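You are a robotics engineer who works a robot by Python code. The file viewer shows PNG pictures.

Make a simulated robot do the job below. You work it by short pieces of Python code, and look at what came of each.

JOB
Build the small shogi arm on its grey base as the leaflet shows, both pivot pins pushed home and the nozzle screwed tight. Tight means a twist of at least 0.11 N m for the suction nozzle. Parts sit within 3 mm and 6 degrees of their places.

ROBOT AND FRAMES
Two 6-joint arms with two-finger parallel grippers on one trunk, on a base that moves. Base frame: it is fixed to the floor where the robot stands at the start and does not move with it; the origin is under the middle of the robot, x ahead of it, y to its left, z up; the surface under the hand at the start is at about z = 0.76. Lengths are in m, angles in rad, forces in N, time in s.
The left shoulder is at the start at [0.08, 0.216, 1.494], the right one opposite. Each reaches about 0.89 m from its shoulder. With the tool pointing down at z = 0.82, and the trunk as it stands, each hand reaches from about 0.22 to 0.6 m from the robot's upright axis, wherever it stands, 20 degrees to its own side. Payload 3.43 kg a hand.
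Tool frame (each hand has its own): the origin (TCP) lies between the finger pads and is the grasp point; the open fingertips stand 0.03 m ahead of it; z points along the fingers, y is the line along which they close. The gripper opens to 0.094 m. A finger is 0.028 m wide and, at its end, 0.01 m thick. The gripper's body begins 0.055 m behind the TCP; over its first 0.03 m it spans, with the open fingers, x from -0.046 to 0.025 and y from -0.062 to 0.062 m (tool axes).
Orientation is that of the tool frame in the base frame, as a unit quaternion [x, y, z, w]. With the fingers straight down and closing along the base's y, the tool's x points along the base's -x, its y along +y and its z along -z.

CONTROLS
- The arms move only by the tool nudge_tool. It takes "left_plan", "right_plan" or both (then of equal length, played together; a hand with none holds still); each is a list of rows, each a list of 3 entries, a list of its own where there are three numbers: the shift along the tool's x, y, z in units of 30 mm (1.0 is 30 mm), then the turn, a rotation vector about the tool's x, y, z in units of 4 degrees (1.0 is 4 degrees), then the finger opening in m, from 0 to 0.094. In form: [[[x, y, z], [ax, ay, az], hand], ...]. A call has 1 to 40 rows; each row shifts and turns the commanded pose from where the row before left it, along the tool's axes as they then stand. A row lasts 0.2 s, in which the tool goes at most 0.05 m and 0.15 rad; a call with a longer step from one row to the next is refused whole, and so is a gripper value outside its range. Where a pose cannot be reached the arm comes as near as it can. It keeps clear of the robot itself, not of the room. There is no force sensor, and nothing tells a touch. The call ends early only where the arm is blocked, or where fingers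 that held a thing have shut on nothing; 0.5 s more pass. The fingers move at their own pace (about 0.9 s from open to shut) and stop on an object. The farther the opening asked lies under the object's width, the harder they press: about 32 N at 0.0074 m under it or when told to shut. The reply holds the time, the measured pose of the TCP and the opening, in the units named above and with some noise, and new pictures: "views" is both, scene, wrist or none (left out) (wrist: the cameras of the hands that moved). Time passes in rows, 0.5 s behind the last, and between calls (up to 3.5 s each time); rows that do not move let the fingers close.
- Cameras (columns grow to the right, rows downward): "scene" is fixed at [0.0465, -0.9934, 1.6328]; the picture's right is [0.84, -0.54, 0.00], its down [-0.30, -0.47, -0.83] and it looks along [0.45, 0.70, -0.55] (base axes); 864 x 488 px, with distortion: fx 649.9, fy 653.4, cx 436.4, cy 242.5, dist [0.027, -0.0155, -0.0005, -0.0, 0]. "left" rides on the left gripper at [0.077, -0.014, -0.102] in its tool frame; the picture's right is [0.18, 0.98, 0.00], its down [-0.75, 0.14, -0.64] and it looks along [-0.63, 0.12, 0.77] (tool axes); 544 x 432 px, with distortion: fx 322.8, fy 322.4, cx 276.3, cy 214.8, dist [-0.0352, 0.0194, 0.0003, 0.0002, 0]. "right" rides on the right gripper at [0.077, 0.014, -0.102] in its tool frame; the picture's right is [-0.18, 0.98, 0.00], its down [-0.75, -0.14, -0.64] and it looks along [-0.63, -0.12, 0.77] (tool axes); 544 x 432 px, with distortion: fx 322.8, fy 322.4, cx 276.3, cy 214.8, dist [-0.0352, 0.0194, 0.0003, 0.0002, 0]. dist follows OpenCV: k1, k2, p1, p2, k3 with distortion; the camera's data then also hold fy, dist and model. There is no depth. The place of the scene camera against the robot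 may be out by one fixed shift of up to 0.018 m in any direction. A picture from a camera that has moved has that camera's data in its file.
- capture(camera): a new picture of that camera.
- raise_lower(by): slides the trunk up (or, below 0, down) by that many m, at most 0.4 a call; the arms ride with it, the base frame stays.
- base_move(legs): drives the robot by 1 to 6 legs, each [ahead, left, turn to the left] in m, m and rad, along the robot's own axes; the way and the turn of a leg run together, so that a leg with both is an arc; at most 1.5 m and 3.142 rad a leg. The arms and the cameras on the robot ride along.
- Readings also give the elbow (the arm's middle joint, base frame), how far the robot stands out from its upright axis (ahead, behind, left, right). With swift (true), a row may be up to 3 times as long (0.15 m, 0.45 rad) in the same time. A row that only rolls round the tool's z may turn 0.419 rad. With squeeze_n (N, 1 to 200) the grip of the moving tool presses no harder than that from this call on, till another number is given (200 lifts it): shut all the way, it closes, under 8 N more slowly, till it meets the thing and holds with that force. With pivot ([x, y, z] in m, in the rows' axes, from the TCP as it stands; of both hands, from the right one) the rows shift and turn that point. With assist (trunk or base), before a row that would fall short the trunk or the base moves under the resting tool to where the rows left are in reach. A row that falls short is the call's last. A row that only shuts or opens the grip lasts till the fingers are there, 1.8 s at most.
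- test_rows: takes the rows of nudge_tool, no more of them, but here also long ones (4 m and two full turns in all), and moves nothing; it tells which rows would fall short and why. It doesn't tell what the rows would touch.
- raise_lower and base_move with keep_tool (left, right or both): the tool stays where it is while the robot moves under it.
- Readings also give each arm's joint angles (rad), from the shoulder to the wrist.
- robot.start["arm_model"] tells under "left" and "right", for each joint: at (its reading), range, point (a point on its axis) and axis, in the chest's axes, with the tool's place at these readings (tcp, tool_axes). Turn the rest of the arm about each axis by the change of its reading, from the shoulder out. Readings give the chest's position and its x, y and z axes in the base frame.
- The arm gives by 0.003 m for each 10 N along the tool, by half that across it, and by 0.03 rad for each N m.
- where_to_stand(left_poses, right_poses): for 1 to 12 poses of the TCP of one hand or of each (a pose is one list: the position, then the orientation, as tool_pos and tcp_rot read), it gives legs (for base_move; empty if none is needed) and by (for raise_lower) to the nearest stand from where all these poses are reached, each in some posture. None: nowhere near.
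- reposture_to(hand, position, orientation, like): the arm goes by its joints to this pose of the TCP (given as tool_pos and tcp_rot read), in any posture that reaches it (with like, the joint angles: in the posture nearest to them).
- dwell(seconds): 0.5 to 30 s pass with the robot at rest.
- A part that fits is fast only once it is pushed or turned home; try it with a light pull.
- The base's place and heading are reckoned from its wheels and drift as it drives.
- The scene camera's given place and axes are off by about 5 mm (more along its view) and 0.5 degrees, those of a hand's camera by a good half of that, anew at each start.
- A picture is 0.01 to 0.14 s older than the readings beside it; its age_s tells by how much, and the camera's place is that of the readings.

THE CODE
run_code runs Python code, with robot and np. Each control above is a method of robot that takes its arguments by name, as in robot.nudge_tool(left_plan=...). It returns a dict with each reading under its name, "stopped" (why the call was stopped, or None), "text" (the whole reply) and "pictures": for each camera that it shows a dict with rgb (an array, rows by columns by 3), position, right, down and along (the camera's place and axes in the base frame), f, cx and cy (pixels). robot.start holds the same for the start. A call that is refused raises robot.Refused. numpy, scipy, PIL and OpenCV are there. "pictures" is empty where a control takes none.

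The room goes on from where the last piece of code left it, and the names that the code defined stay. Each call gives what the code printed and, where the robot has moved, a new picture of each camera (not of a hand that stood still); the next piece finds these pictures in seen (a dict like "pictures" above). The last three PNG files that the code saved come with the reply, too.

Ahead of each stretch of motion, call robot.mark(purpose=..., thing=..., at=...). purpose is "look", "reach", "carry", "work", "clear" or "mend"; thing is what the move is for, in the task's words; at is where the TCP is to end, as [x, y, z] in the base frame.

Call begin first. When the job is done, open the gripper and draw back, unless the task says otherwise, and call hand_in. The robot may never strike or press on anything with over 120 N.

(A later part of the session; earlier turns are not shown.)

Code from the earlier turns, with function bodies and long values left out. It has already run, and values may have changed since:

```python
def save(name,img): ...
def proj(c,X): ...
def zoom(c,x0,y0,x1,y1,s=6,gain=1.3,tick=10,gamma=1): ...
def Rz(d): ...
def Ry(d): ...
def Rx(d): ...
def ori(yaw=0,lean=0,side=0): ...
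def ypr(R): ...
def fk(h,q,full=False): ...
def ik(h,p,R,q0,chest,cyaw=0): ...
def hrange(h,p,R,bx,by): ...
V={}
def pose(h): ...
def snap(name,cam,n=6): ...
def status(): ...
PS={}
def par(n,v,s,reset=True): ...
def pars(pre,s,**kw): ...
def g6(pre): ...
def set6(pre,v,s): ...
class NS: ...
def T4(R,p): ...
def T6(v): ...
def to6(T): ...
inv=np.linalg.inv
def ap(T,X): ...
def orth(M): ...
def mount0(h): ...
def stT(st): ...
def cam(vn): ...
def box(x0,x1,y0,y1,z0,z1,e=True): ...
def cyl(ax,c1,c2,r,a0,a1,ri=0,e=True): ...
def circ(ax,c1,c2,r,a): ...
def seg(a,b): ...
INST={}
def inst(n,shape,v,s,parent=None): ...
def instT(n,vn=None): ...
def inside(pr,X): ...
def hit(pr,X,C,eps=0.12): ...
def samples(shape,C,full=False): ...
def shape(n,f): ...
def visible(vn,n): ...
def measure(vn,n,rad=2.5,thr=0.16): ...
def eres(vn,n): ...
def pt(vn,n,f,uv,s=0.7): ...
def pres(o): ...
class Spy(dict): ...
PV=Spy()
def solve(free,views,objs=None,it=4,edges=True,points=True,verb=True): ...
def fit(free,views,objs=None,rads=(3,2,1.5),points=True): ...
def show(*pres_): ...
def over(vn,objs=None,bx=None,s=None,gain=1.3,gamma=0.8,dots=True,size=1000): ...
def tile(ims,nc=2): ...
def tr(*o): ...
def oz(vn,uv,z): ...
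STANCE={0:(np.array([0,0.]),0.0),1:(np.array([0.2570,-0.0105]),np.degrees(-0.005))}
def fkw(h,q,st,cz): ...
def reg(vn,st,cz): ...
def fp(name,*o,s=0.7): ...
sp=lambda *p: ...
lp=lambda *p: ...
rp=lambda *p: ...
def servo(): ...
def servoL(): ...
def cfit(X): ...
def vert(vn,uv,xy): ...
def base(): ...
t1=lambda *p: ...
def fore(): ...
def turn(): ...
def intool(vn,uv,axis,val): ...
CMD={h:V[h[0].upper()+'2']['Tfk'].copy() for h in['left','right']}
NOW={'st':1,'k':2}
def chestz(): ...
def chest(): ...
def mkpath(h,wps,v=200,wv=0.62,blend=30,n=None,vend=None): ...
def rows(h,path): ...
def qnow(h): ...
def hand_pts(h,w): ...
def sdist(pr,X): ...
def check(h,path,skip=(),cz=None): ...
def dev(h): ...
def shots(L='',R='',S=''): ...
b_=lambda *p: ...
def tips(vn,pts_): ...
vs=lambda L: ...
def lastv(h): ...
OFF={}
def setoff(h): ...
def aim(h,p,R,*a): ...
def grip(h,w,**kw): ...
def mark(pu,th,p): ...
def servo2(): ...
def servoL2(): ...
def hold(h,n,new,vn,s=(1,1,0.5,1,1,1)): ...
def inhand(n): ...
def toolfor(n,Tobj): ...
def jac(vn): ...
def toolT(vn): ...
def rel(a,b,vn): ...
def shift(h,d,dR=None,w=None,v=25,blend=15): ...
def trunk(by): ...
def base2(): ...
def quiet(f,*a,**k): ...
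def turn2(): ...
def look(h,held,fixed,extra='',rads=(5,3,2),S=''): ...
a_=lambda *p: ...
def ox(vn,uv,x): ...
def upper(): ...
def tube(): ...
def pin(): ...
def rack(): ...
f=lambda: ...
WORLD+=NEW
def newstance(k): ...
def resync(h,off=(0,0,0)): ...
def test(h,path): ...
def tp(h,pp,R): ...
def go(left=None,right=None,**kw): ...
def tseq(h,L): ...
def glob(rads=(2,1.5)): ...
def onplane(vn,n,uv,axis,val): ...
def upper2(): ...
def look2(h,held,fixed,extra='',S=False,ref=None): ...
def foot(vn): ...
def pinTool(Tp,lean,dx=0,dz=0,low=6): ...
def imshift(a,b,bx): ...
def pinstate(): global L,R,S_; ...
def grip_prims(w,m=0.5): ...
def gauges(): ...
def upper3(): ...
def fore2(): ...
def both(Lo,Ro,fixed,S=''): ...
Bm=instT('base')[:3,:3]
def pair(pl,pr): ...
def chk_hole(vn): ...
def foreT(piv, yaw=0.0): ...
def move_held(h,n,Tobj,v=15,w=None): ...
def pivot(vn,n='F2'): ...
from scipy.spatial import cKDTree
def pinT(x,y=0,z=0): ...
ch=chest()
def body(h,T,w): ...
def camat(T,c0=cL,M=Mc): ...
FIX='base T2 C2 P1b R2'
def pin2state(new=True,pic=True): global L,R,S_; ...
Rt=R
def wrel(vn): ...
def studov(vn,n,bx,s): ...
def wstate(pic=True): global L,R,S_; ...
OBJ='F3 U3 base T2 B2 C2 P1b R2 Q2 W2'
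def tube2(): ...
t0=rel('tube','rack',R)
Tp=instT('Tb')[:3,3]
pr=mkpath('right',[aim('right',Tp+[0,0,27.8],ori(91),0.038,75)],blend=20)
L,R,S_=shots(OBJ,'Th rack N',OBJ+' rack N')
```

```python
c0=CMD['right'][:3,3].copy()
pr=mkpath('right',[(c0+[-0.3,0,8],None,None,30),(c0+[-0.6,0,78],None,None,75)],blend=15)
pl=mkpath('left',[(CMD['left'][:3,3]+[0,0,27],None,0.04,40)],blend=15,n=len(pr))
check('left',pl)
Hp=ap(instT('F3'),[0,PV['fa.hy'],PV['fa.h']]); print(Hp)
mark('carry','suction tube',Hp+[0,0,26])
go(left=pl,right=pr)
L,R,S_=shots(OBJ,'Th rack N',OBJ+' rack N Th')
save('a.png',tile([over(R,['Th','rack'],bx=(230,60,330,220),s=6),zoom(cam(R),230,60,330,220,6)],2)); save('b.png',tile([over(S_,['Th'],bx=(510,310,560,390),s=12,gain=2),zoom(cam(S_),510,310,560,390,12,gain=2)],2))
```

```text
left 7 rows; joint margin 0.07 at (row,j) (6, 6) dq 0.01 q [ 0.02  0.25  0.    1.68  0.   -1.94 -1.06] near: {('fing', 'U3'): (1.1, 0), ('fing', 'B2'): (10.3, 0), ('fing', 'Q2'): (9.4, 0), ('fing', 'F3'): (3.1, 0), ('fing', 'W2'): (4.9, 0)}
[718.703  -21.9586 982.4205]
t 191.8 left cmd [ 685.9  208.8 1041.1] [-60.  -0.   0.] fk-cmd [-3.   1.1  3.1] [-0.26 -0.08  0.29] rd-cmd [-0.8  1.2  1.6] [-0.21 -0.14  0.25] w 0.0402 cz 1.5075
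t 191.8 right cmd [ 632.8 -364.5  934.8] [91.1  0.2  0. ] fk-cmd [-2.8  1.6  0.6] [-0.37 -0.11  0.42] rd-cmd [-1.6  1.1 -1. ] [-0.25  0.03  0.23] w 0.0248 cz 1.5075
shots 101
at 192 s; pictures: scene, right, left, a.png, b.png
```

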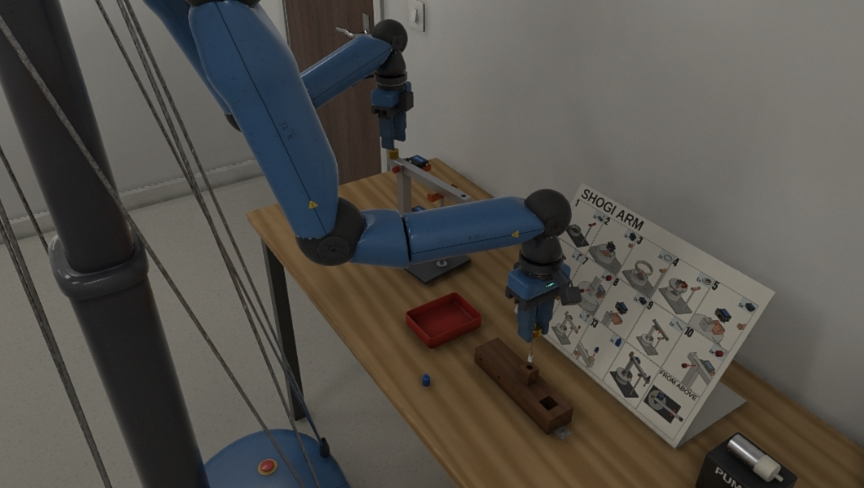

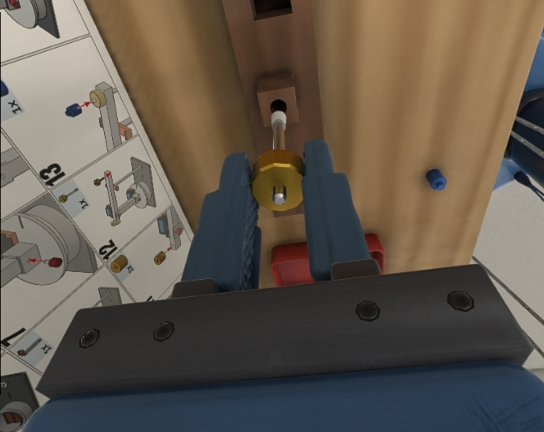

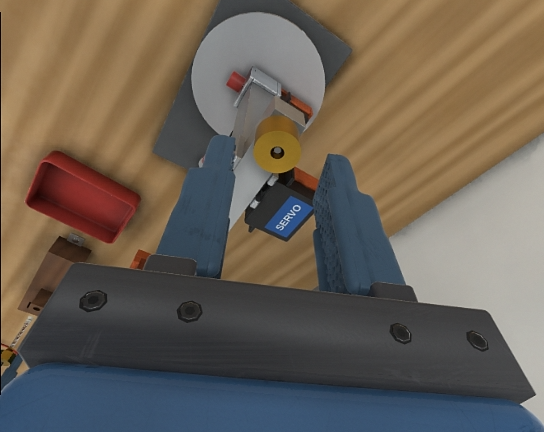

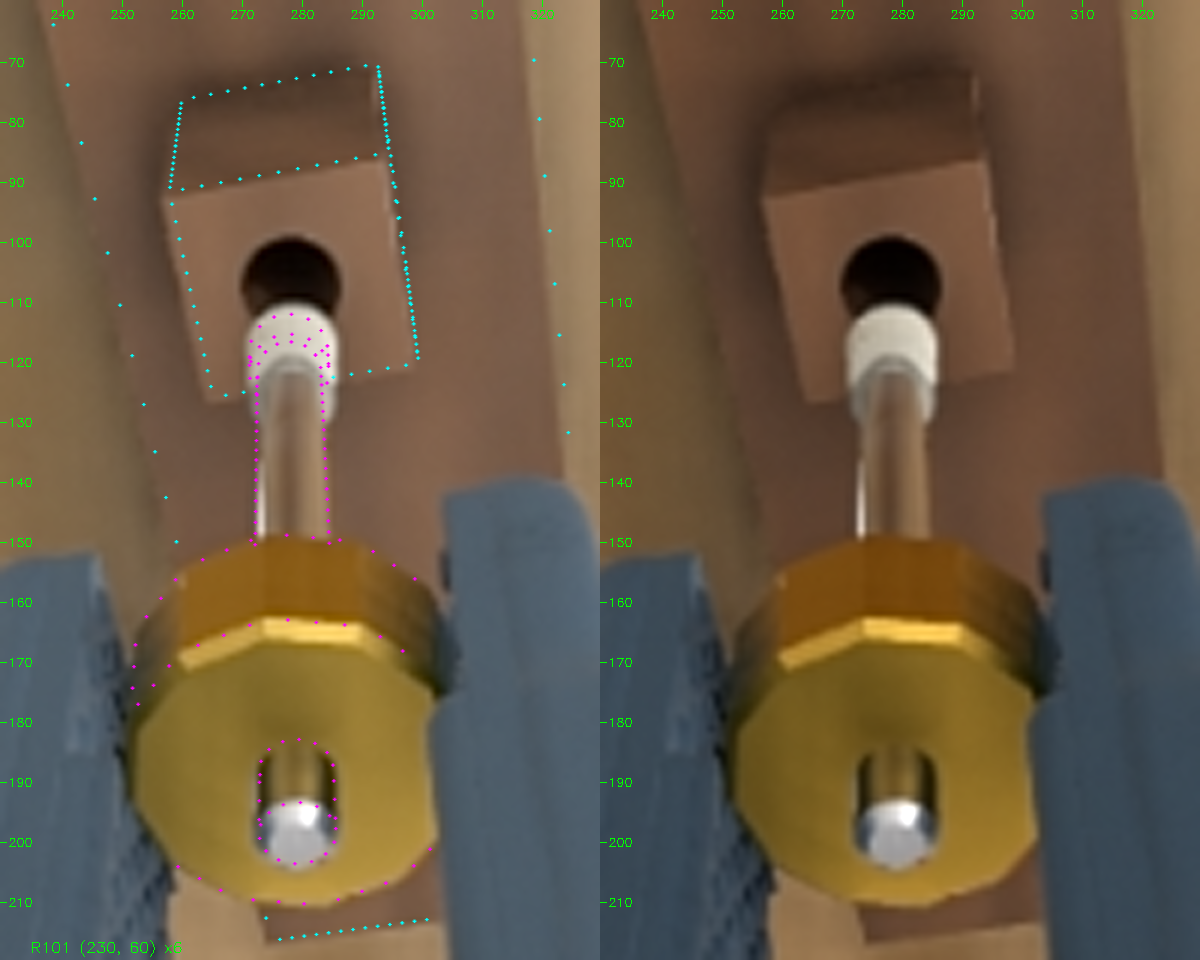

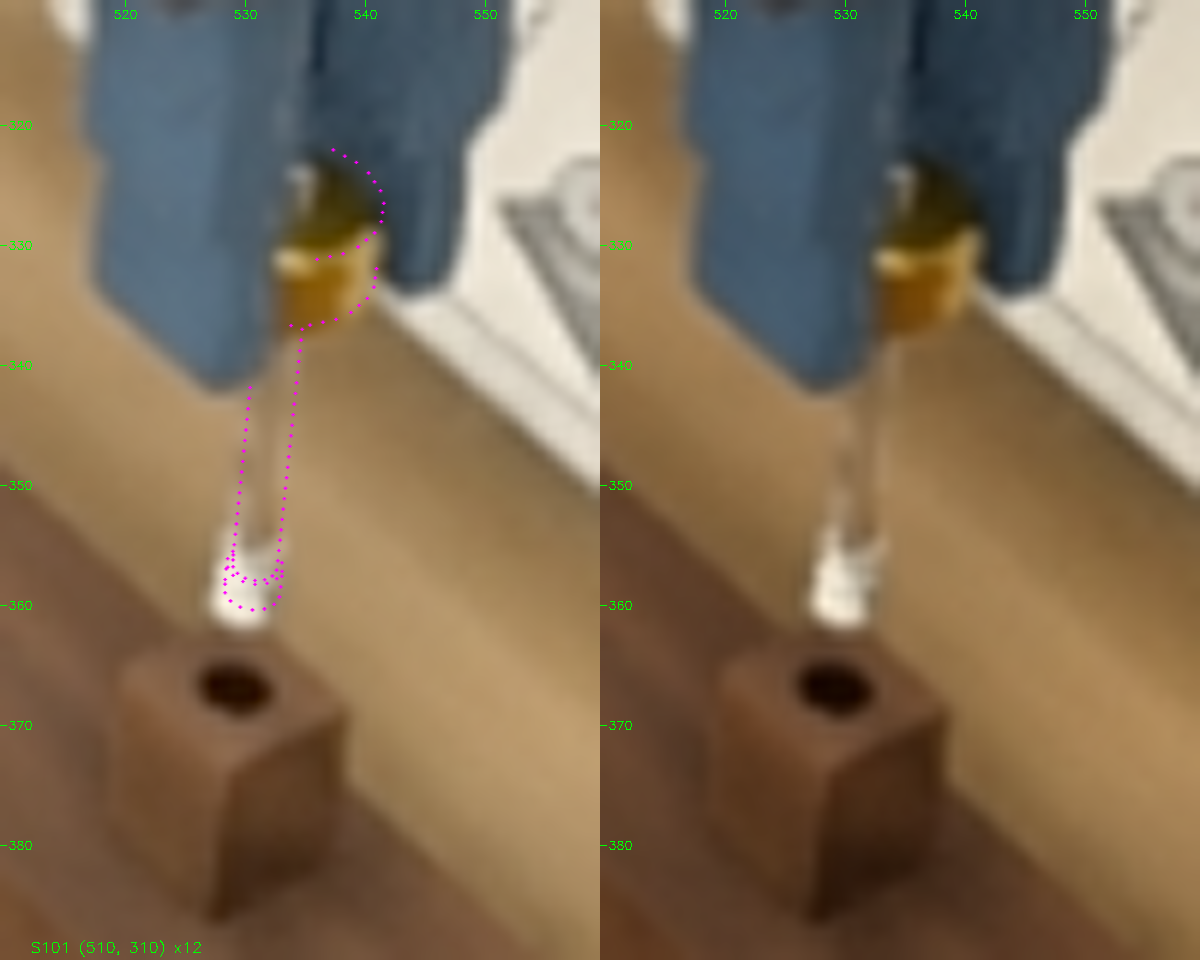

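```python
for k in 'xyz': PS['v'+R+'.'+k]=0.8
fit(['v'+R],[R],['rack','N'],rads=(4,2,1.5))
par('t2.r',3.0,0.5); par('t2.L',64,5); par('t2.cr',4.5,0.5); par('t2.cl',12,4)
fit(['v'+R,'Th','t2.r','t2.L','t2.cr','t2.cl'],[R,S_],['rack','N','Th'],rads=(2,1.5)); show('t2','Th'); print(to6(inhand('Th')).round(2),(toolT(R)-CMD['right'])[:3,3].round(1))
save('a.png',tile([over(R,['Th','rack'],bx=(230,60,330,220),s=6),over(S_,['Th'],bx=(510,310,560,390),s=12,gain=2)],2))
# candidates for left: waiting pose and hold pose
Hb=Hp-[0,0,PV['fa.h']]
for yaw in (8,-5,-15):
  for lean in (55,65,75):
    Rr=ori(yaw,lean)
    for back,up in ((60,20),(80,40),(100,60),(100,90)):
        T=T4(Rr,Hp+[0,0,-55+up]-Rz(yaw)@np.array([back,0,0])-Rr[:,2]*20); c=camat(T)
        print(yaw,lean,back,up,'cam rel',(c['position']-Hp).round(0),'uv hole,top,pin',proj(c,np.array([Hp,Hp+[0,0,20],instT('Q2')[:3,3]])).round(0).tolist())
```

```text
R101/rack:156,0.24 R101/N:72,0.19
R101/rack:154,0.23 R101/N:72,0.19 R101/Th:126,0.19 S101/rack:327,0.14 S101/N:67,0.15 S101/Th:93,0.43
t2 R=12.94(0.10) h=12.00(0.00) sr=2.69(0.12) sh=19.67(0.46) r=3.10(0.10) L=63.51(1.14) cr=4.44(0.16) cl=13.11(0.91)
Th x=0.39(0.09) y=0.30(0.27) z=0.46(0.44) a=0.37(0.38) b=0.25(0.15) c=0.86(3.00)
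[   1.17   -0.06   25.88 -179.83    0.21   88.86] [-2.1  1.7  0.3]
8 55 60 20 cam rel [-201.  -43.  -31.] uv hole,top,pin [[258.0, 236.0], [254.0, 266.0], [555.0, 265.0]]
8 55 80 40 cam rel [-221.  -46.  -11.] uv hole,top,pin [[261.0, 203.0], [257.0, 232.0], [535.0, 231.0]]
8 55 100 60 cam rel [-240.  -49.    9.] uv hole,top,pin [[263.0, 176.0], [260.0, 202.0], [518.0, 203.0]]
8 55 100 90 cam rel [-240.  -49.   39.] uv hole,top,pin [[269.0, 136.0], [265.0, 163.0], [525.0, 165.0]]
8 65 60 20 cam rel [-199.  -43.  -56.] uv hole,top,pin [[260.0, 218.0], [256.0, 247.0], [553.0, 252.0]]
8 65 80 40 cam rel [-219.  -46.  -36.] uv hole,top,pin [[264.0, 183.0], [260.0, 211.0], [538.0, 216.0]]
8 65 100 60 cam rel [-239.  -49.  -16.] uv hole,top,pin [[267.0, 153.0], [263.0, 179.0], [526.0, 185.0]]
8 65 100 90 cam rel [-239.  -49.   14.] uv hole,top,pin [[274.0, 111.0], [269.0, 139.0], [540.0, 146.0]]
8 75 60 20 cam rel [-193.  -42.  -81.] uv hole,top,pin [[263.0, 201.0], [258.0, 227.0], [552.0, 239.0]]
8 75 80 40 cam rel [-213.  -45.  -61.] uv hole,top,pin [[267.0, 163.0], [262.0, 190.0], [544.0, 201.0]]
8 75 100 60 cam rel [-233.  -48.  -41.] uv hole,top,pin [[271.0, 129.0], [267.0, 156.0], [537.0, 167.0]]
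8 75 100 90 cam rel [-233.  -48.  -11.] uv hole,top,pin [[279.0, 86.0], [274.0, 115.0], [558.0, 127.0]]
-5 55 60 20 cam rel [-205.    3.  -31.] uv hole,top,pin [[258.0, 236.0], [254.0, 266.0], [623.0, 284.0]]
-5 55 80 40 cam rel [-225.    5.  -11.] uv hole,top,pin [[261.0, 203.0], [257.0, 232.0], [591.0, 240.0]]
-5 55 100 60 cam rel [-245.    6.    9.] uv hole,top,pin [[263.0, 176.0], [260.0, 202.0], [564.0, 205.0]]
-5 55 100 90 cam rel [-245.    6.   39.] uv hole,top,pin [[269.0, 136.0], [265.0, 163.0], [574.0, 159.0]]
-5 65 60 20 cam rel [-204.    3.  -56.] uv hole,top,pin [[260.0, 218.0], [256.0, 247.0], [614.0, 281.0]]
-5 65 80 40 cam rel [-224.    5.  -36.] uv hole,top,pin [[264.0, 183.0], [260.0, 211.0], [591.0, 234.0]]
-5 65 100 60 cam rel [-244.    6.  -16.] uv hole,top,pin [[267.0, 153.0], [263.0, 179.0], [571.0, 195.0]]
-5 65 100 90 cam rel [-244.    6.   14.] uv hole,top,pin [[274.0, 111.0], [269.0, 139.0], [591.0, 147.0]]
-5 75 60 20 cam rel [-198.    2.  -81.] uv hole,top,pin [[263.0, 201.0], [258.0, 227.0], [605.0, 276.0]]
-5 75 80 40 cam rel [-218.    4.  -61.] uv hole,top,pin [[267.0, 163.0], [262.0, 190.0], [592.0, 228.0]]
-5 75 100 60 cam rel [-238.    6.  -41.] uv hole,top,pin [[271.0, 129.0], [267.0, 156.0], [581.0, 185.0]]
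-5 75 100 90 cam rel [-238.    6.  -11.] uv hole,top,pin [[279.0, 86.0], [274.0, 115.0], [610.0, 137.0]]
-15 55 60 20 cam rel [-202.   39.  -31.] uv hole,top,pin [[258.0, 236.0], [254.0, 266.0], [691.0, 305.0]]
-15 55 80 40 cam rel [-221.   44.  -11.] uv hole,top,pin [[261.0, 203.0], [257.0, 232.0], [640.0, 248.0]]
-15 55 100 60 cam rel [-240.   49.    9.] uv hole,top,pin [[263.0, 176.0], [260.0, 202.0], [602.0, 205.0]]
-15 55 100 90 cam rel [-240.   49.   39.] uv hole,top,pin [[269.0, 136.0], [265.0, 163.0], [616.0, 149.0]]
-15 65 60 20 cam rel [-200.   38.  -56.] uv hole,top,pin [[260.0, 218.0], [256.0, 247.0], [671.0, 312.0]]
-15 65 80 40 cam rel [-220.   43.  -36.] uv hole,top,pin [[264.0, 183.0], [260.0, 211.0], [636.0, 252.0]]
-15 65 100 60 cam rel [-239.   49.  -16.] uv hole,top,pin [[267.0, 153.0], [263.0, 179.0], [608.0, 203.0]]
-15 65 100 90 cam rel [-239.   49.   14.] uv hole,top,pin [[274.0, 111.0], [269.0, 139.0], [634.0, 146.0]]
-15 75 60 20 cam rel [-195.   37.  -81.] uv hole,top,pin [[263.0, 201.0], [258.0, 227.0], [651.0, 316.0]]
-15 75 80 40 cam rel [-214.   42.  -61.] uv hole,top,pin [[267.0, 163.0], [262.0, 190.0], [632.0, 255.0]]
-15 75 100 60 cam rel [-233.   47.  -41.] uv hole,top,pin [[271.0, 129.0], [267.0, 156.0], [615.0, 202.0]]
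-15 75 100 90 cam rel [-233.   47.  -11.] uv hole,top,pin [[279.0, 86.0], [274.0, 115.0], [655.0, 146.0]]
at 192 s; pictures: a.png
```

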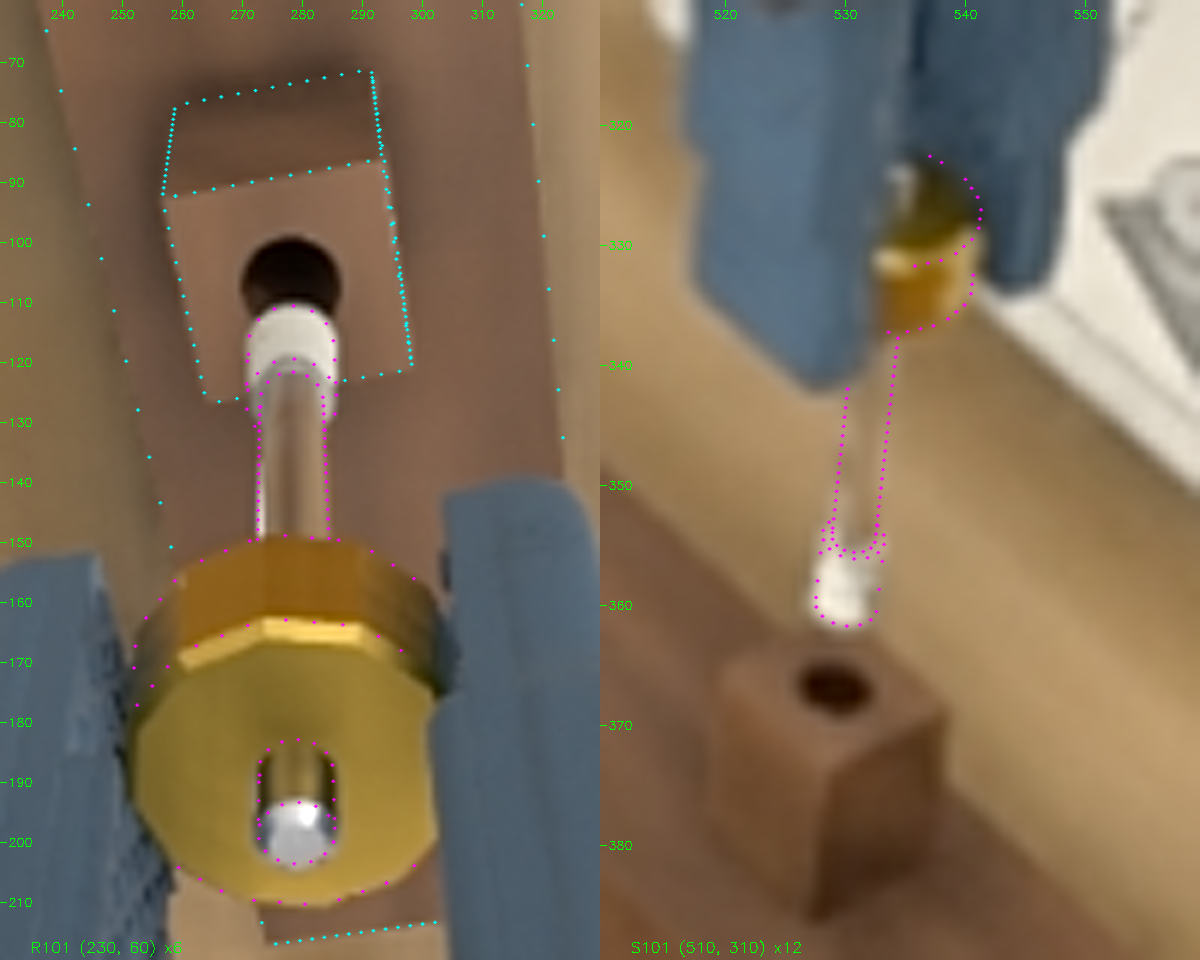

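```python
def rb(Ts):
    out=[]
    for T in Ts:
        e,m,b=body('right',T,0.026); out+=[(cKDTree(X),r) for X,r in b]
    return out
RBt=rb([T4(ori(98),Hp+[0,0,z]) for z in (26,60,98)]+[T4(ori(y),Hp+[0,0,45]) for y in (180,140)])
RBn=rb([T4(ori(y),Hp+[0,0,44]) for y in range(180,-140,-20)])
def lpose(yaw,lean,back,up,dep=18):
    Rr=ori(yaw,lean); return T4(Rr,Hp+[0,0,-56+up]-Rz(yaw)@np.array([back,0,0])-Rr[:,2]*dep)
def dist(T,RB,w=0.03):
    e,m,b=body('left',T,w); return [round(min(t.query(X)[0].min()-r-s for t,r in RB)) for X,s in b],round(e,4),round(m,2)
for yaw in (8,0,-8):
    for lean in (60,70,80):
        q,e,mg=ik('left',lpose(yaw,lean,0,0)[:3,3]/1000,ori(yaw,lean),np.array([-0.7,0.1,0,1.2,-1.2,-0.8,1.5]),ch,STANCE[NOW['st']][1])
        print(yaw,lean,'hold',dist(lpose(yaw,lean,0,0),RBn,0.009),q.round(2),'wait',dist(lpose(yaw,lean,60,25),RBt,0.05),dist(lpose(yaw,lean,80,45),RBt,0.05))
```

```text
8 60 hold ([14, 55], np.float64(0.0), np.float64(1.14)) [-0.73  0.11  0.    1.21 -1.09 -0.85  1.44] wait ([27, 34], np.float64(0.0), np.float64(0.99)) ([16, 23], np.float64(0.0), np.float64(0.91))
8 70 hold ([26, 87], np.float64(0.0), np.float64(1.03)) [-0.77  0.13  0.    1.06 -1.43 -0.85  1.77] wait ([30, 70], np.float64(0.0), np.float64(0.96)) ([42, 58], np.float64(0.0), np.float64(0.9))
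8 80 hold ([39, 115], np.float64(0.0), np.float64(0.81)) [-0.79  0.19  0.    0.84 -1.76 -0.94  2.11] wait ([30, 106], np.float64(0.0), np.float64(0.93)) ([43, 94], np.float64(0.0), np.float64(0.88))
0 60 hold ([14, 66], np.float64(0.0), np.float64(1.19)) [-0.68  0.06  0.    1.28 -1.03 -0.7   1.3 ] wait ([31, 51], np.float64(0.0), np.float64(1.04)) ([41, 45], np.float64(0.0), np.float64(0.93))
0 70 hold ([26, 98], np.float64(0.0), np.float64(1.11)) [-0.71  0.06  0.    1.15 -1.45 -0.67  1.71] wait ([30, 85], np.float64(0.0), np.float64(1.03)) ([42, 77], np.float64(0.0), np.float64(0.97))
0 80 hold ([39, 130], np.float64(0.0), np.float64(0.87)) [-0.73  0.11  0.    0.95 -1.87 -0.76  2.13] wait ([30, 120], np.float64(0.0), np.float64(1.0)) ([42, 110], np.float64(0.0), np.float64(0.95))
-8 60 hold ([14, 72], np.float64(0.0), np.float64(1.16)) [-0.62  0.01  0.    1.33 -0.91 -0.54  1.09] wait ([32, 72], np.float64(0.0), np.float64(0.98)) ([41, 69], np.float64(0.0), np.float64(0.87))
-8 70 hold ([26, 102], np.float64(0.0), np.float64(1.17)) [-0.64  0.01  0.    1.21 -1.48 -0.48  1.66] wait ([31, 104], np.float64(0.0), np.float64(0.99)) ([42, 99], np.float64(0.0), np.float64(0.93))
-8 80 hold ([39, 132], np.float64(0.0), np.float64(0.78)) [-0.65  0.06  0.    1.02 -2.04 -0.58  2.22] wait ([31, 136], np.float64(0.0), np.float64(1.02)) ([43, 130], np.float64(0.0), np.float64(0.95))
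at 192 s; pictures: none, as the robot has not moved
```

```python
Tw_=lpose(5,68,75,35)
pl=mkpath('left',[([625,195,1042],ori(-48,13),0.044),([600,50,1000],ori(-6,52),0.05),(Tw_[:3,3],Tw_[:3,:3],0.05)],wv=0.66)
Tobj=T4(Bm@Rz(rel('Th','rack',R)[5]),Hp+[0,0,PV['t2.L']+10]); Tr=toolfor('Th',Tobj); print(Tr[:3,3],ypr(Tr[:3,:3]))
offR=np.array([2.3,-1.8,0.3])
pr=mkpath('right',[([660,-270,1010],ori(93)),(Tr[:3,3]+offR+[-8,-50,3],Tr[:3,:3]),(Tr[:3,3]+offR,OFF['right'][1]@Tr[:3,:3],None,90)],v=180)
print(len(pl),len(pr)); n=max(len(pl),len(pr))
pr=mkpath('right',[([660,-270,1010],ori(93)),(Tr[:3,3]+offR+[-8,-50,3],Tr[:3,:3]),(Tr[:3,3]+offR,OFF['right'][1]@Tr[:3,:3],None,90)],v=180,n=n); pl=pl+[pl[-1]]*(n-len(pl))
check('left',pl);check('right',pr);pair(pl,pr)
print(test('left',pl)[:300]);print(test('right',pr)[:300])
```

```text
[ 718.5257  -20.7086 1081.8038] [98.6246 -0.21    0.1657]
14 14
left 14 rows; joint margin 0.07 at (row,j) (0, 6) dq 0.37 q [-0.92 -0.07  0.    1.45 -1.24 -0.98  1.56] near: {('fing', 'U3'): (27.5, 0), ('fing', 'F3'): (15.0, 1), ('fing', 'W2'): (9.6, 0), ('fing', 'Q2'): (29.3, 5), ('fing', 'base'): (24.1, 12)}
right 14 rows; joint margin 0.02 at (row,j) (9, 6) dq 0.08 q [-0.41  0.5   0.    1.43  0.   -1.94 -1.32] near: {('load', 'rack'): (23.0, 0), ('load', 'F3'): (9.8, 13)}
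arms apart (np.float64(61.6), 12, 0, 0)
every row is in reach
every row is in reach
at 192 s; pictures: scene
```

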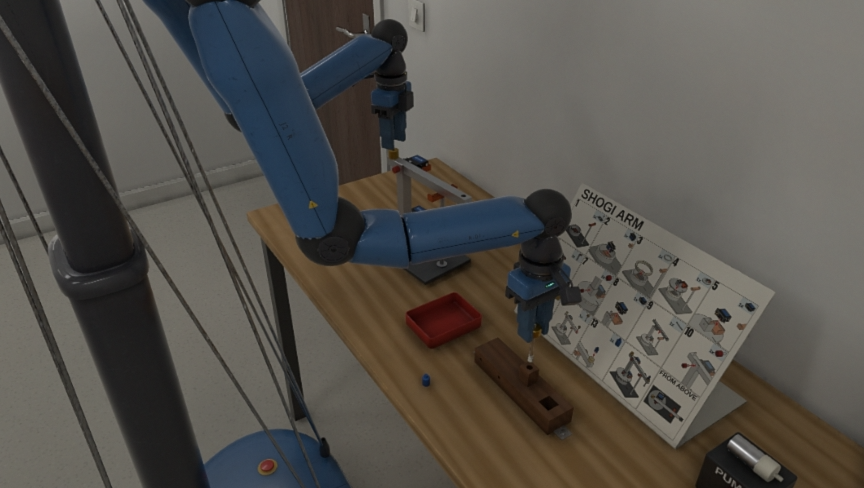

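```python
pl=mkpath('left',[([625,195,1042],ori(-42,10),0.044),([597,50,1000],ori(2,46),0.05),(Tw_[:3,3],Tw_[:3,:3],0.05)],wv=0.64)
n=len(pl)
pr=mkpath('right',[([662,-270,1008],ori(93)),(Tr[:3,3]+offR+[0,-50,0],Tr[:3,:3]),(Tr[:3,3]+offR,OFF['right'][1]@Tr[:3,:3],None,90)],v=180,n=n)
check('left',pl);check('right',pr);pair(pl,pr)
go(left=pl,right=pr)
OBJ='F3 U3 base T2 B2 C2 P1b R2 Q2 W2 Th'
L,R,S_=both(OBJ,OBJ,FIX,OBJ)
save('a.png',over(R,OBJ.split(),bx=(230,60,330,220),s=6)); save('b.png',over(L,OBJ.split(),bx=(180,0,544,300),s=3))
```

```text
left 16 rows; joint margin 0.07 at (row,j) (0, 6) dq 0.26 q [-0.92 -0.07  0.    1.45 -1.24 -0.98  1.56] near: {('fing', 'U3'): (26.8, 0), ('fing', 'F3'): (14.5, 1), ('fing', 'W2'): (9.8, 1), ('fing', 'base'): (25.1, 14)}
right 16 rows; joint margin 0.04 at (row,j) (11, 6) dq 0.07 q [-0.41  0.5   0.    1.43  0.   -1.94 -1.32] near: {('load', 'rack'): (21.2, 0), ('load', 'F3'): (9.8, 15)}
arms apart (np.float64(62.4), 14, 0, 0)
t 195.4 left cmd [627.4 -29.9 968.2] [ 5. 68. -0.] fk-cmd [-1.5 -0.1  3.1] [-0.04 -0.13  0.23] rd-cmd [-0.5 -1.2  2.6] [-0.06 -0.05  0.21] w 0.0499 cz 1.5075
t 195.4 right cmd [ 720.8  -22.5 1082.1] [98.7 -0.   0.2] fk-cmd [-4.   2.7  0.1] [-0.04 -0.36  0.02] rd-cmd [-1.1  2.7 -1.3] [-0.17 -0.28  0.07] w 0.0248 cz 1.5075
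shots 102
L102/base:88,0.13 L102/T2:28,0.43 L102/C2:44,0.19 R102/base:123,0.24 R102/T2:31,0.10 R102/C2:63,0.23
vL102 x=0.08(0.45) y=-0.05(0.26) z=0.02(0.18) a=-0.03(0.06) b=-0.01(0.07) c=-0.02(0.07)
vR102 x=-0.30(0.40) y=-0.81(0.41) z=-0.43(0.50) a=-0.05(0.07) b=-0.00(0.07) c=0.03(0.07)
at 195 s; pictures: scene, right, left, a.png, b.png
```

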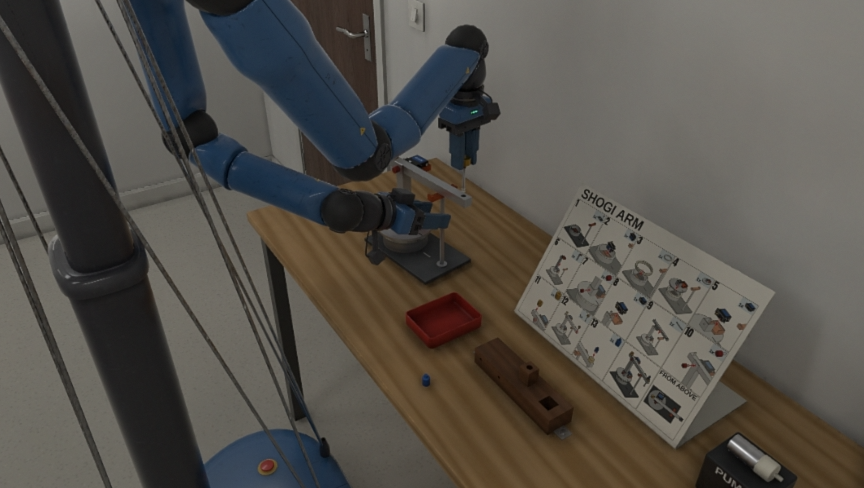

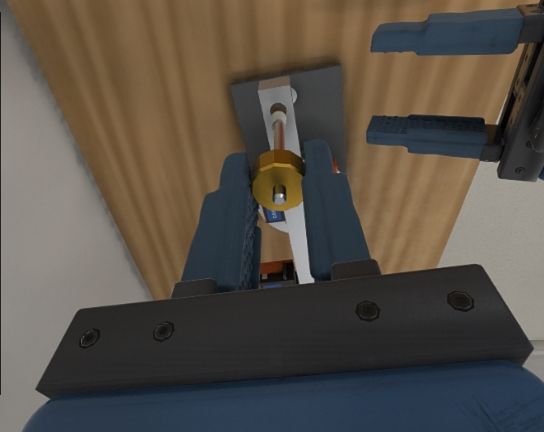

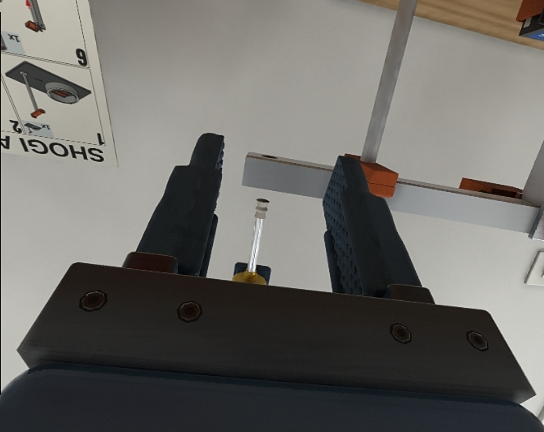

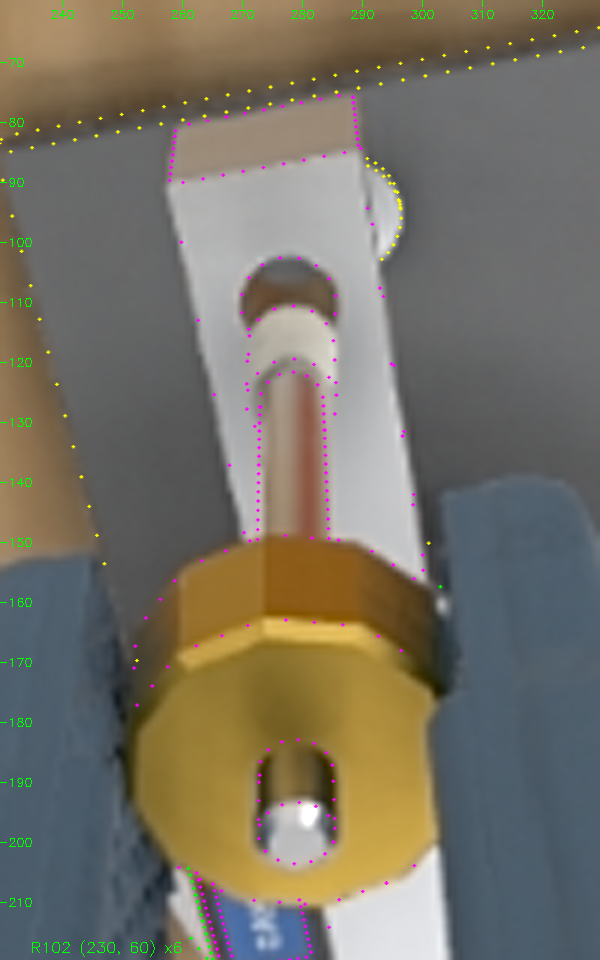

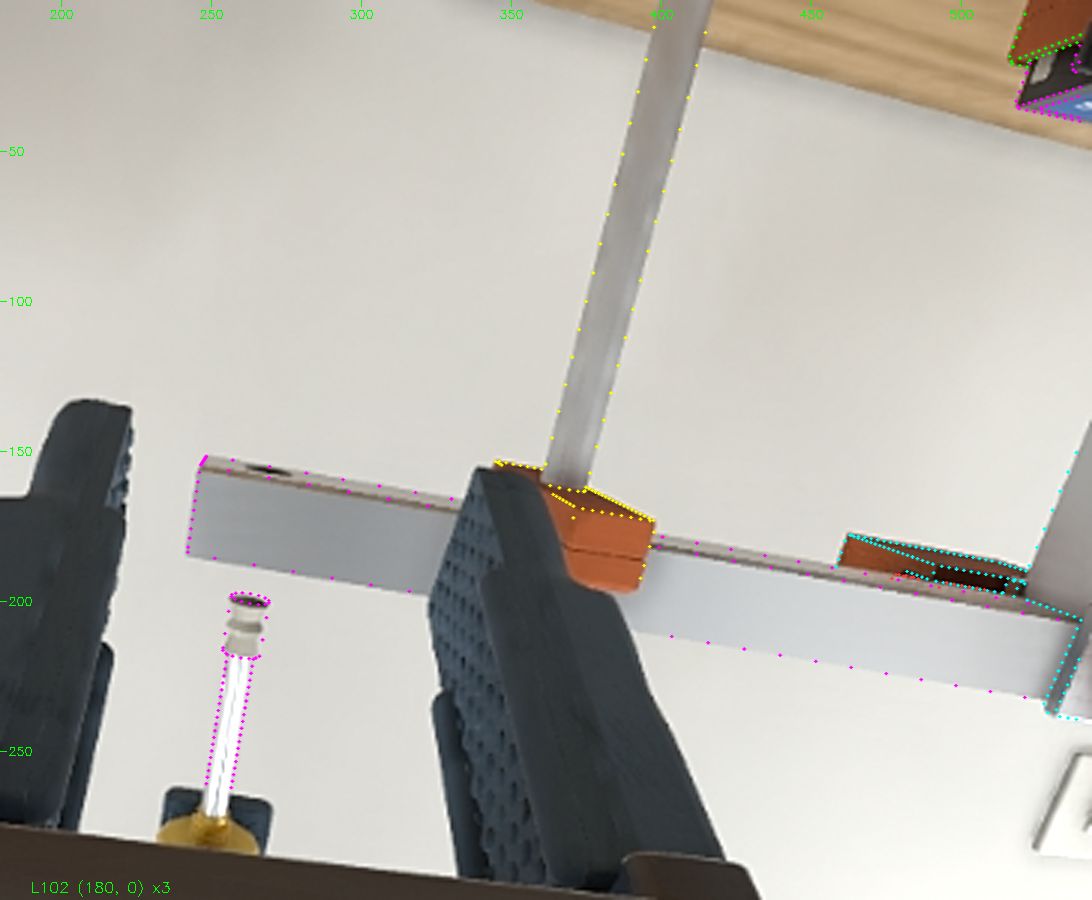

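```python
def fore3():
    s=NS('fa'); return fore2()+[circ('z',0,s.hy,s.hr,0)]
shape('fore',fore3)
def trel(vn):
    T=inv(instT('F3'))@instT('Th',vn); o=np.array([0,PV['fa.hy'],PV['fa.h']])
    return 'cup',(ap(T,[0,0,-PV['t2.L']])-o).round(2),'collar',(T[:3,3]-o).round(2),to6(T)[3:].round(2)
fit(vs([L,R])+['UF.a','UF.b','F3','Th','t2.L','fa.hy','fa.hr'],[L,R,S_],OBJ.split(),rads=(2,1.5)); show('t2'); print(PV['fa.hy'],PV['fa.hr'])
print(trel(R),(toolT(R)-CMD['right'])[:3,3].round(1)); print('U3',rel('U3','base',L),'F3',rel('F3','base',L))
save('a.png',tile([over(R,['F3','Th'],bx=(255,85,305,135),s=12),over(L,['F3','Th'],bx=(235,150,295,225),s=8)],2))
```

```text
L102/base:88,0.11 L102/T2:28,0.44 L102/C2:44,0.30 R102/base:123,0.23 R102/T2:31,0.08 R102/C2:64,0.24 L102/F3:89,0.44 L102/U3:124,0.40 L102/B2:14,0.42 L102/Th:63,0.27 R102/F3:73,0.21 R102/U3:36,0.12 R102/B2:21,0.77 R102/Th:125,0.28 S102/F3:134,0.13 S102/U3:148,0.30 S102/base:426,0.25 S102/T2:16,0.21 S102/B2:149,0.47 S102/R2:30,0.12 S102/Q2:46,0.44 S102/W2:92,0.78 S102/Th:102,0.37
t2 R=12.94(0.10) h=12.00(0.00) sr=2.69(0.12) sh=19.67(0.46) r=3.10(0.10) L=63.11(0.49) cr=4.44(0.16) cl=13.11(0.91)
-201.97623097842828 5.209888346264124
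('cup', array([-0.33,  0.14, 11.12]), 'collar', array([-0.22,  0.33, 74.22]), array([-0.18,  0.1 , -0.58])) [-2.9  2.1 -0. ]
U3 [ -0.43  -0.08 211.66   0.12  -0.09  -0.02] F3 [ -0.19   1.96 201.99   0.13  -0.23   0.19]
at 195 s; pictures: a.png
```

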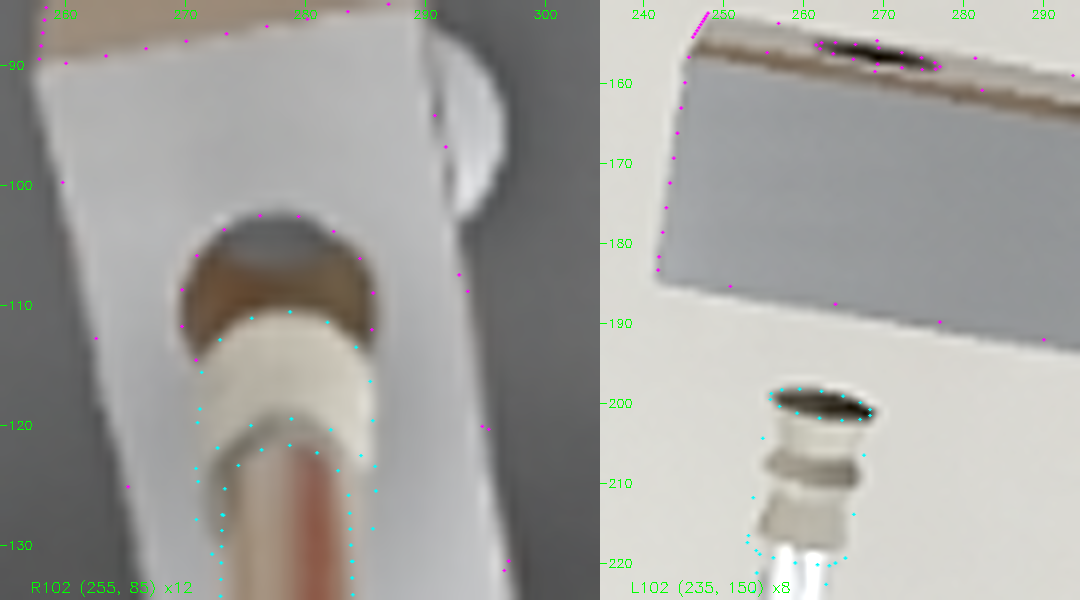

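```python
Fm=instT('F3')[:3,:3]
def tstate(bR=(255,85,305,135),bL=(235,150,295,225)):
    global L,R,S_
    L,R,S_=quiet(both,OBJ,OBJ,FIX,OBJ)
    quiet(fit,vs([L,R])+['UF.a','UF.b','F3'],[L,R,S_],OBJ.split(),rads=(3,2,1.5))
    print(trel(R),'true-cmd',(toolT(R)-CMD['right'])[:3,3].round(1),'in hand px',imshift('R102',R,(262,155,298,205))); print('U3',rel('U3','base',L),'F3',rel('F3','base',L))
    save('a.png',tile([over(R,['F3','Th'],bx=bR,s=600//(bR[3]-bR[1])),over(L,['F3','Th'],bx=bL,s=600//(bL[3]-bL[1]))],2))
go(right=shift('right',Fm@np.array([0.3,-0.1,-9.5]),v=25))
tstate()
```

```text
t 196.4 right cmd [ 721.2  -22.5 1072.6] [98.7 -0.   0.2] fk-cmd [-4.9  2.5  0.4] [-0.08 -0.26  0.14] rd-cmd [-2.8  3.9  0.1] [-0.17 -0.28  0.07] w 0.0248 cz 1.5075
('cup', array([-0.8 , -0.13,  2.54]), 'collar', array([-0.71,  0.1 , 65.65]), array([-0.21,  0.08, -0.53])) true-cmd [-3.2  2.   0.8] in hand px [-0.    0.02]
U3 [ -0.18   0.05 211.66   0.07   0.02  -0.02] F3 [ -0.01   2.1  201.94   0.15  -0.14   0.22]
at 196 s; pictures: scene, right, a.png
```

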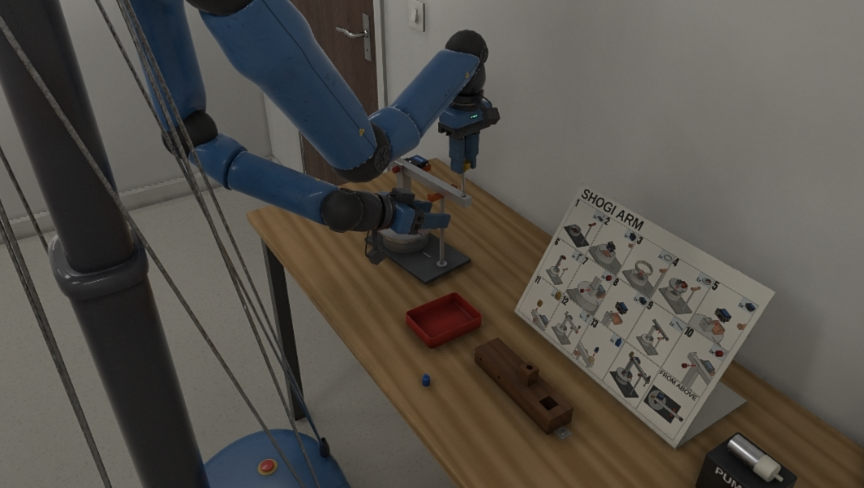

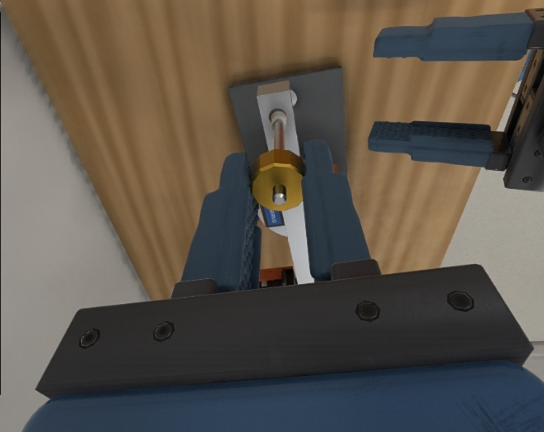

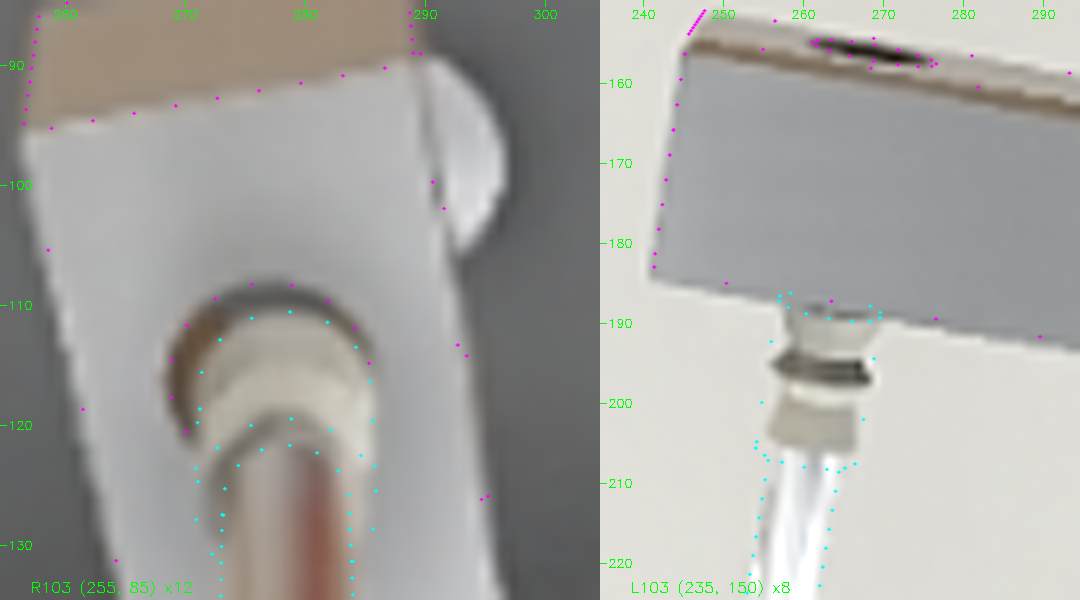

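```python
c0=CMD['right'][:3,3].copy()
go(right=mkpath('right',[(c0+Fm@np.array([0.9,0.1,-1.2]),),(c0+Fm@np.array([0.9,0.1,-3.3]),)],v=8,blend=8))
tstate()
```

```text
t 197.3 right cmd [ 722.1  -22.3 1069.3] [98.7 -0.   0.2] fk-cmd [-4.5  2.2  0.6] [-0.04 -0.36  0.08] rd-cmd [-2.2  2.1 -1.7] [-0.17 -0.28  0.07] w 0.0248 cz 1.5075
('cup', array([ 0.24, -0.15, -1.73]), 'collar', array([ 0.31,  0.03, 61.37]), array([-0.17,  0.06, -0.52])) true-cmd [-3.4  1.8 -0.1] in hand px [0.03 0.02]
U3 [ -0.22   0.07 211.66   0.06   0.    -0.02] F3 [ -0.03   2.07 202.01   0.16  -0.2    0.17]
at 197 s; pictures: scene, right, a.png
```

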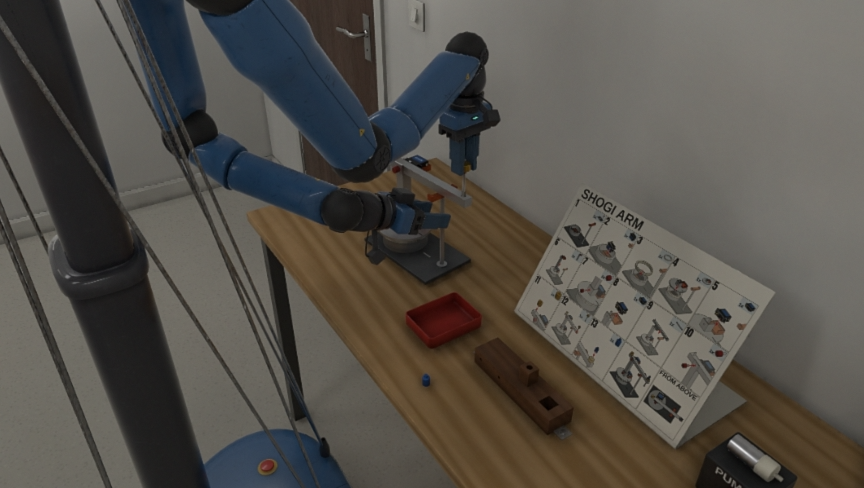

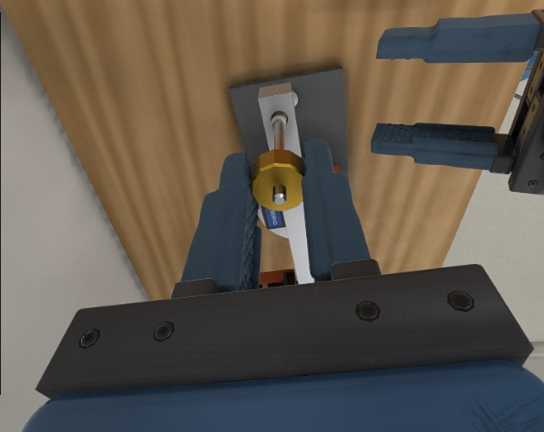

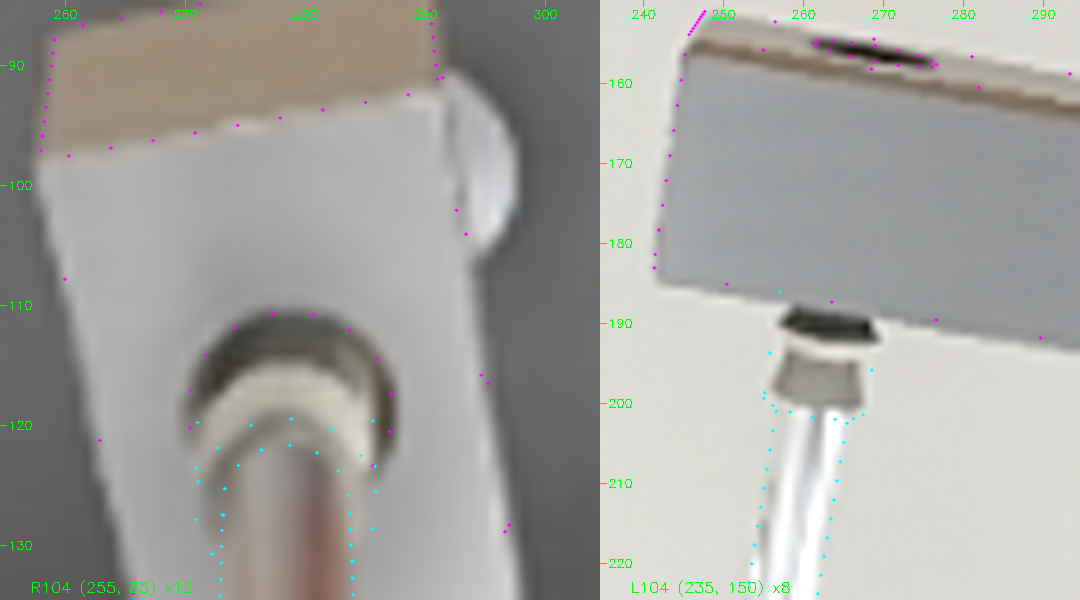

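```python
go(right=shift('right',Fm@np.array([-0.2,0.1,-19.2]),v=25))
tstate((245,85,315,155),(235,130,295,205))
```

```text
t 198.6 right cmd [ 721.9  -22.2 1050.1] [98.7 -0.   0.2] fk-cmd [-4.2  1.1 -0.6] [-0.09 -0.26  0.04] rd-cmd [-1.6  0.2 -1.9] [-0.17 -0.28  0.07] w 0.0248 cz 1.5075
('cup', array([  0.79,  -0.9 , -20.99]), 'collar', array([ 1.06, -0.66, 42.12]), array([-0.21,  0.25, -0.66])) true-cmd [-2.2  1.1 -0.2] in hand px [-0.03 -0.01]
U3 [ -0.27   0.03 211.66   0.08  -0.02  -0.02] F3 [ -0.12   2.06 202.06   0.19  -0.32   0.27]
at 199 s; pictures: scene, right, a.png
```

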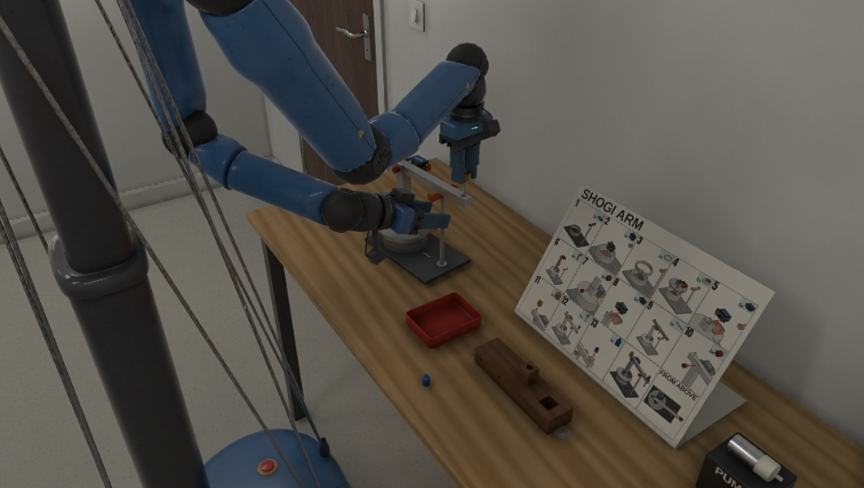

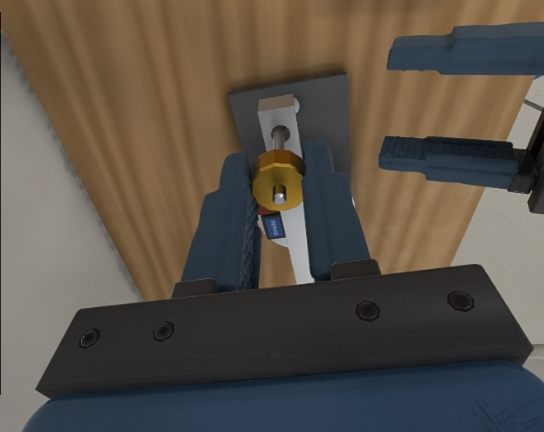

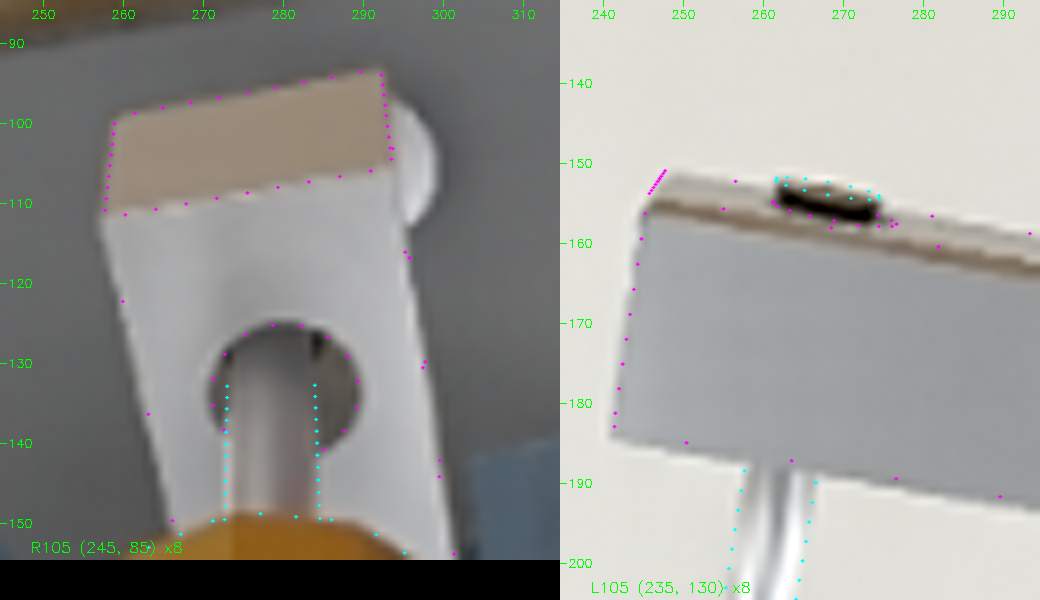

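```python
c0=CMD['right'][:3,3].copy()
go(right=mkpath('right',[(c0+Fm@np.array([-1.0,0.7,-3]),None,None,15),(c0+Fm@np.array([-1.1,0.7,-40]),)],v=35,blend=15))
tstate((230,100,330,200),(230,70,320,220))
```

```text
t 200.4 right cmd [ 720.9  -21.5 1010.1] [98.7 -0.   0.2] fk-cmd [-3.6  1.9  2.5] [-0.04 -0.37  0.05] rd-cmd [-2.   0.4  2. ] [-0.16 -0.44  0.07] w 0.0248 cz 1.5075
('cup', array([  0.1 ,  -0.07, -58.48]), 'collar', array([0.16, 0.16, 4.63]), array([-0.21,  0.06, -0.27])) true-cmd [-2.7  1.3  2.4] in hand px [-0.09 -0.28]
U3 [  0.24   0.06 211.66   0.07   0.19  -0.02] F3 [  0.32   2.19 202.26   0.2   -0.2   -0.08]
at 201 s; pictures: scene, right, a.png
```

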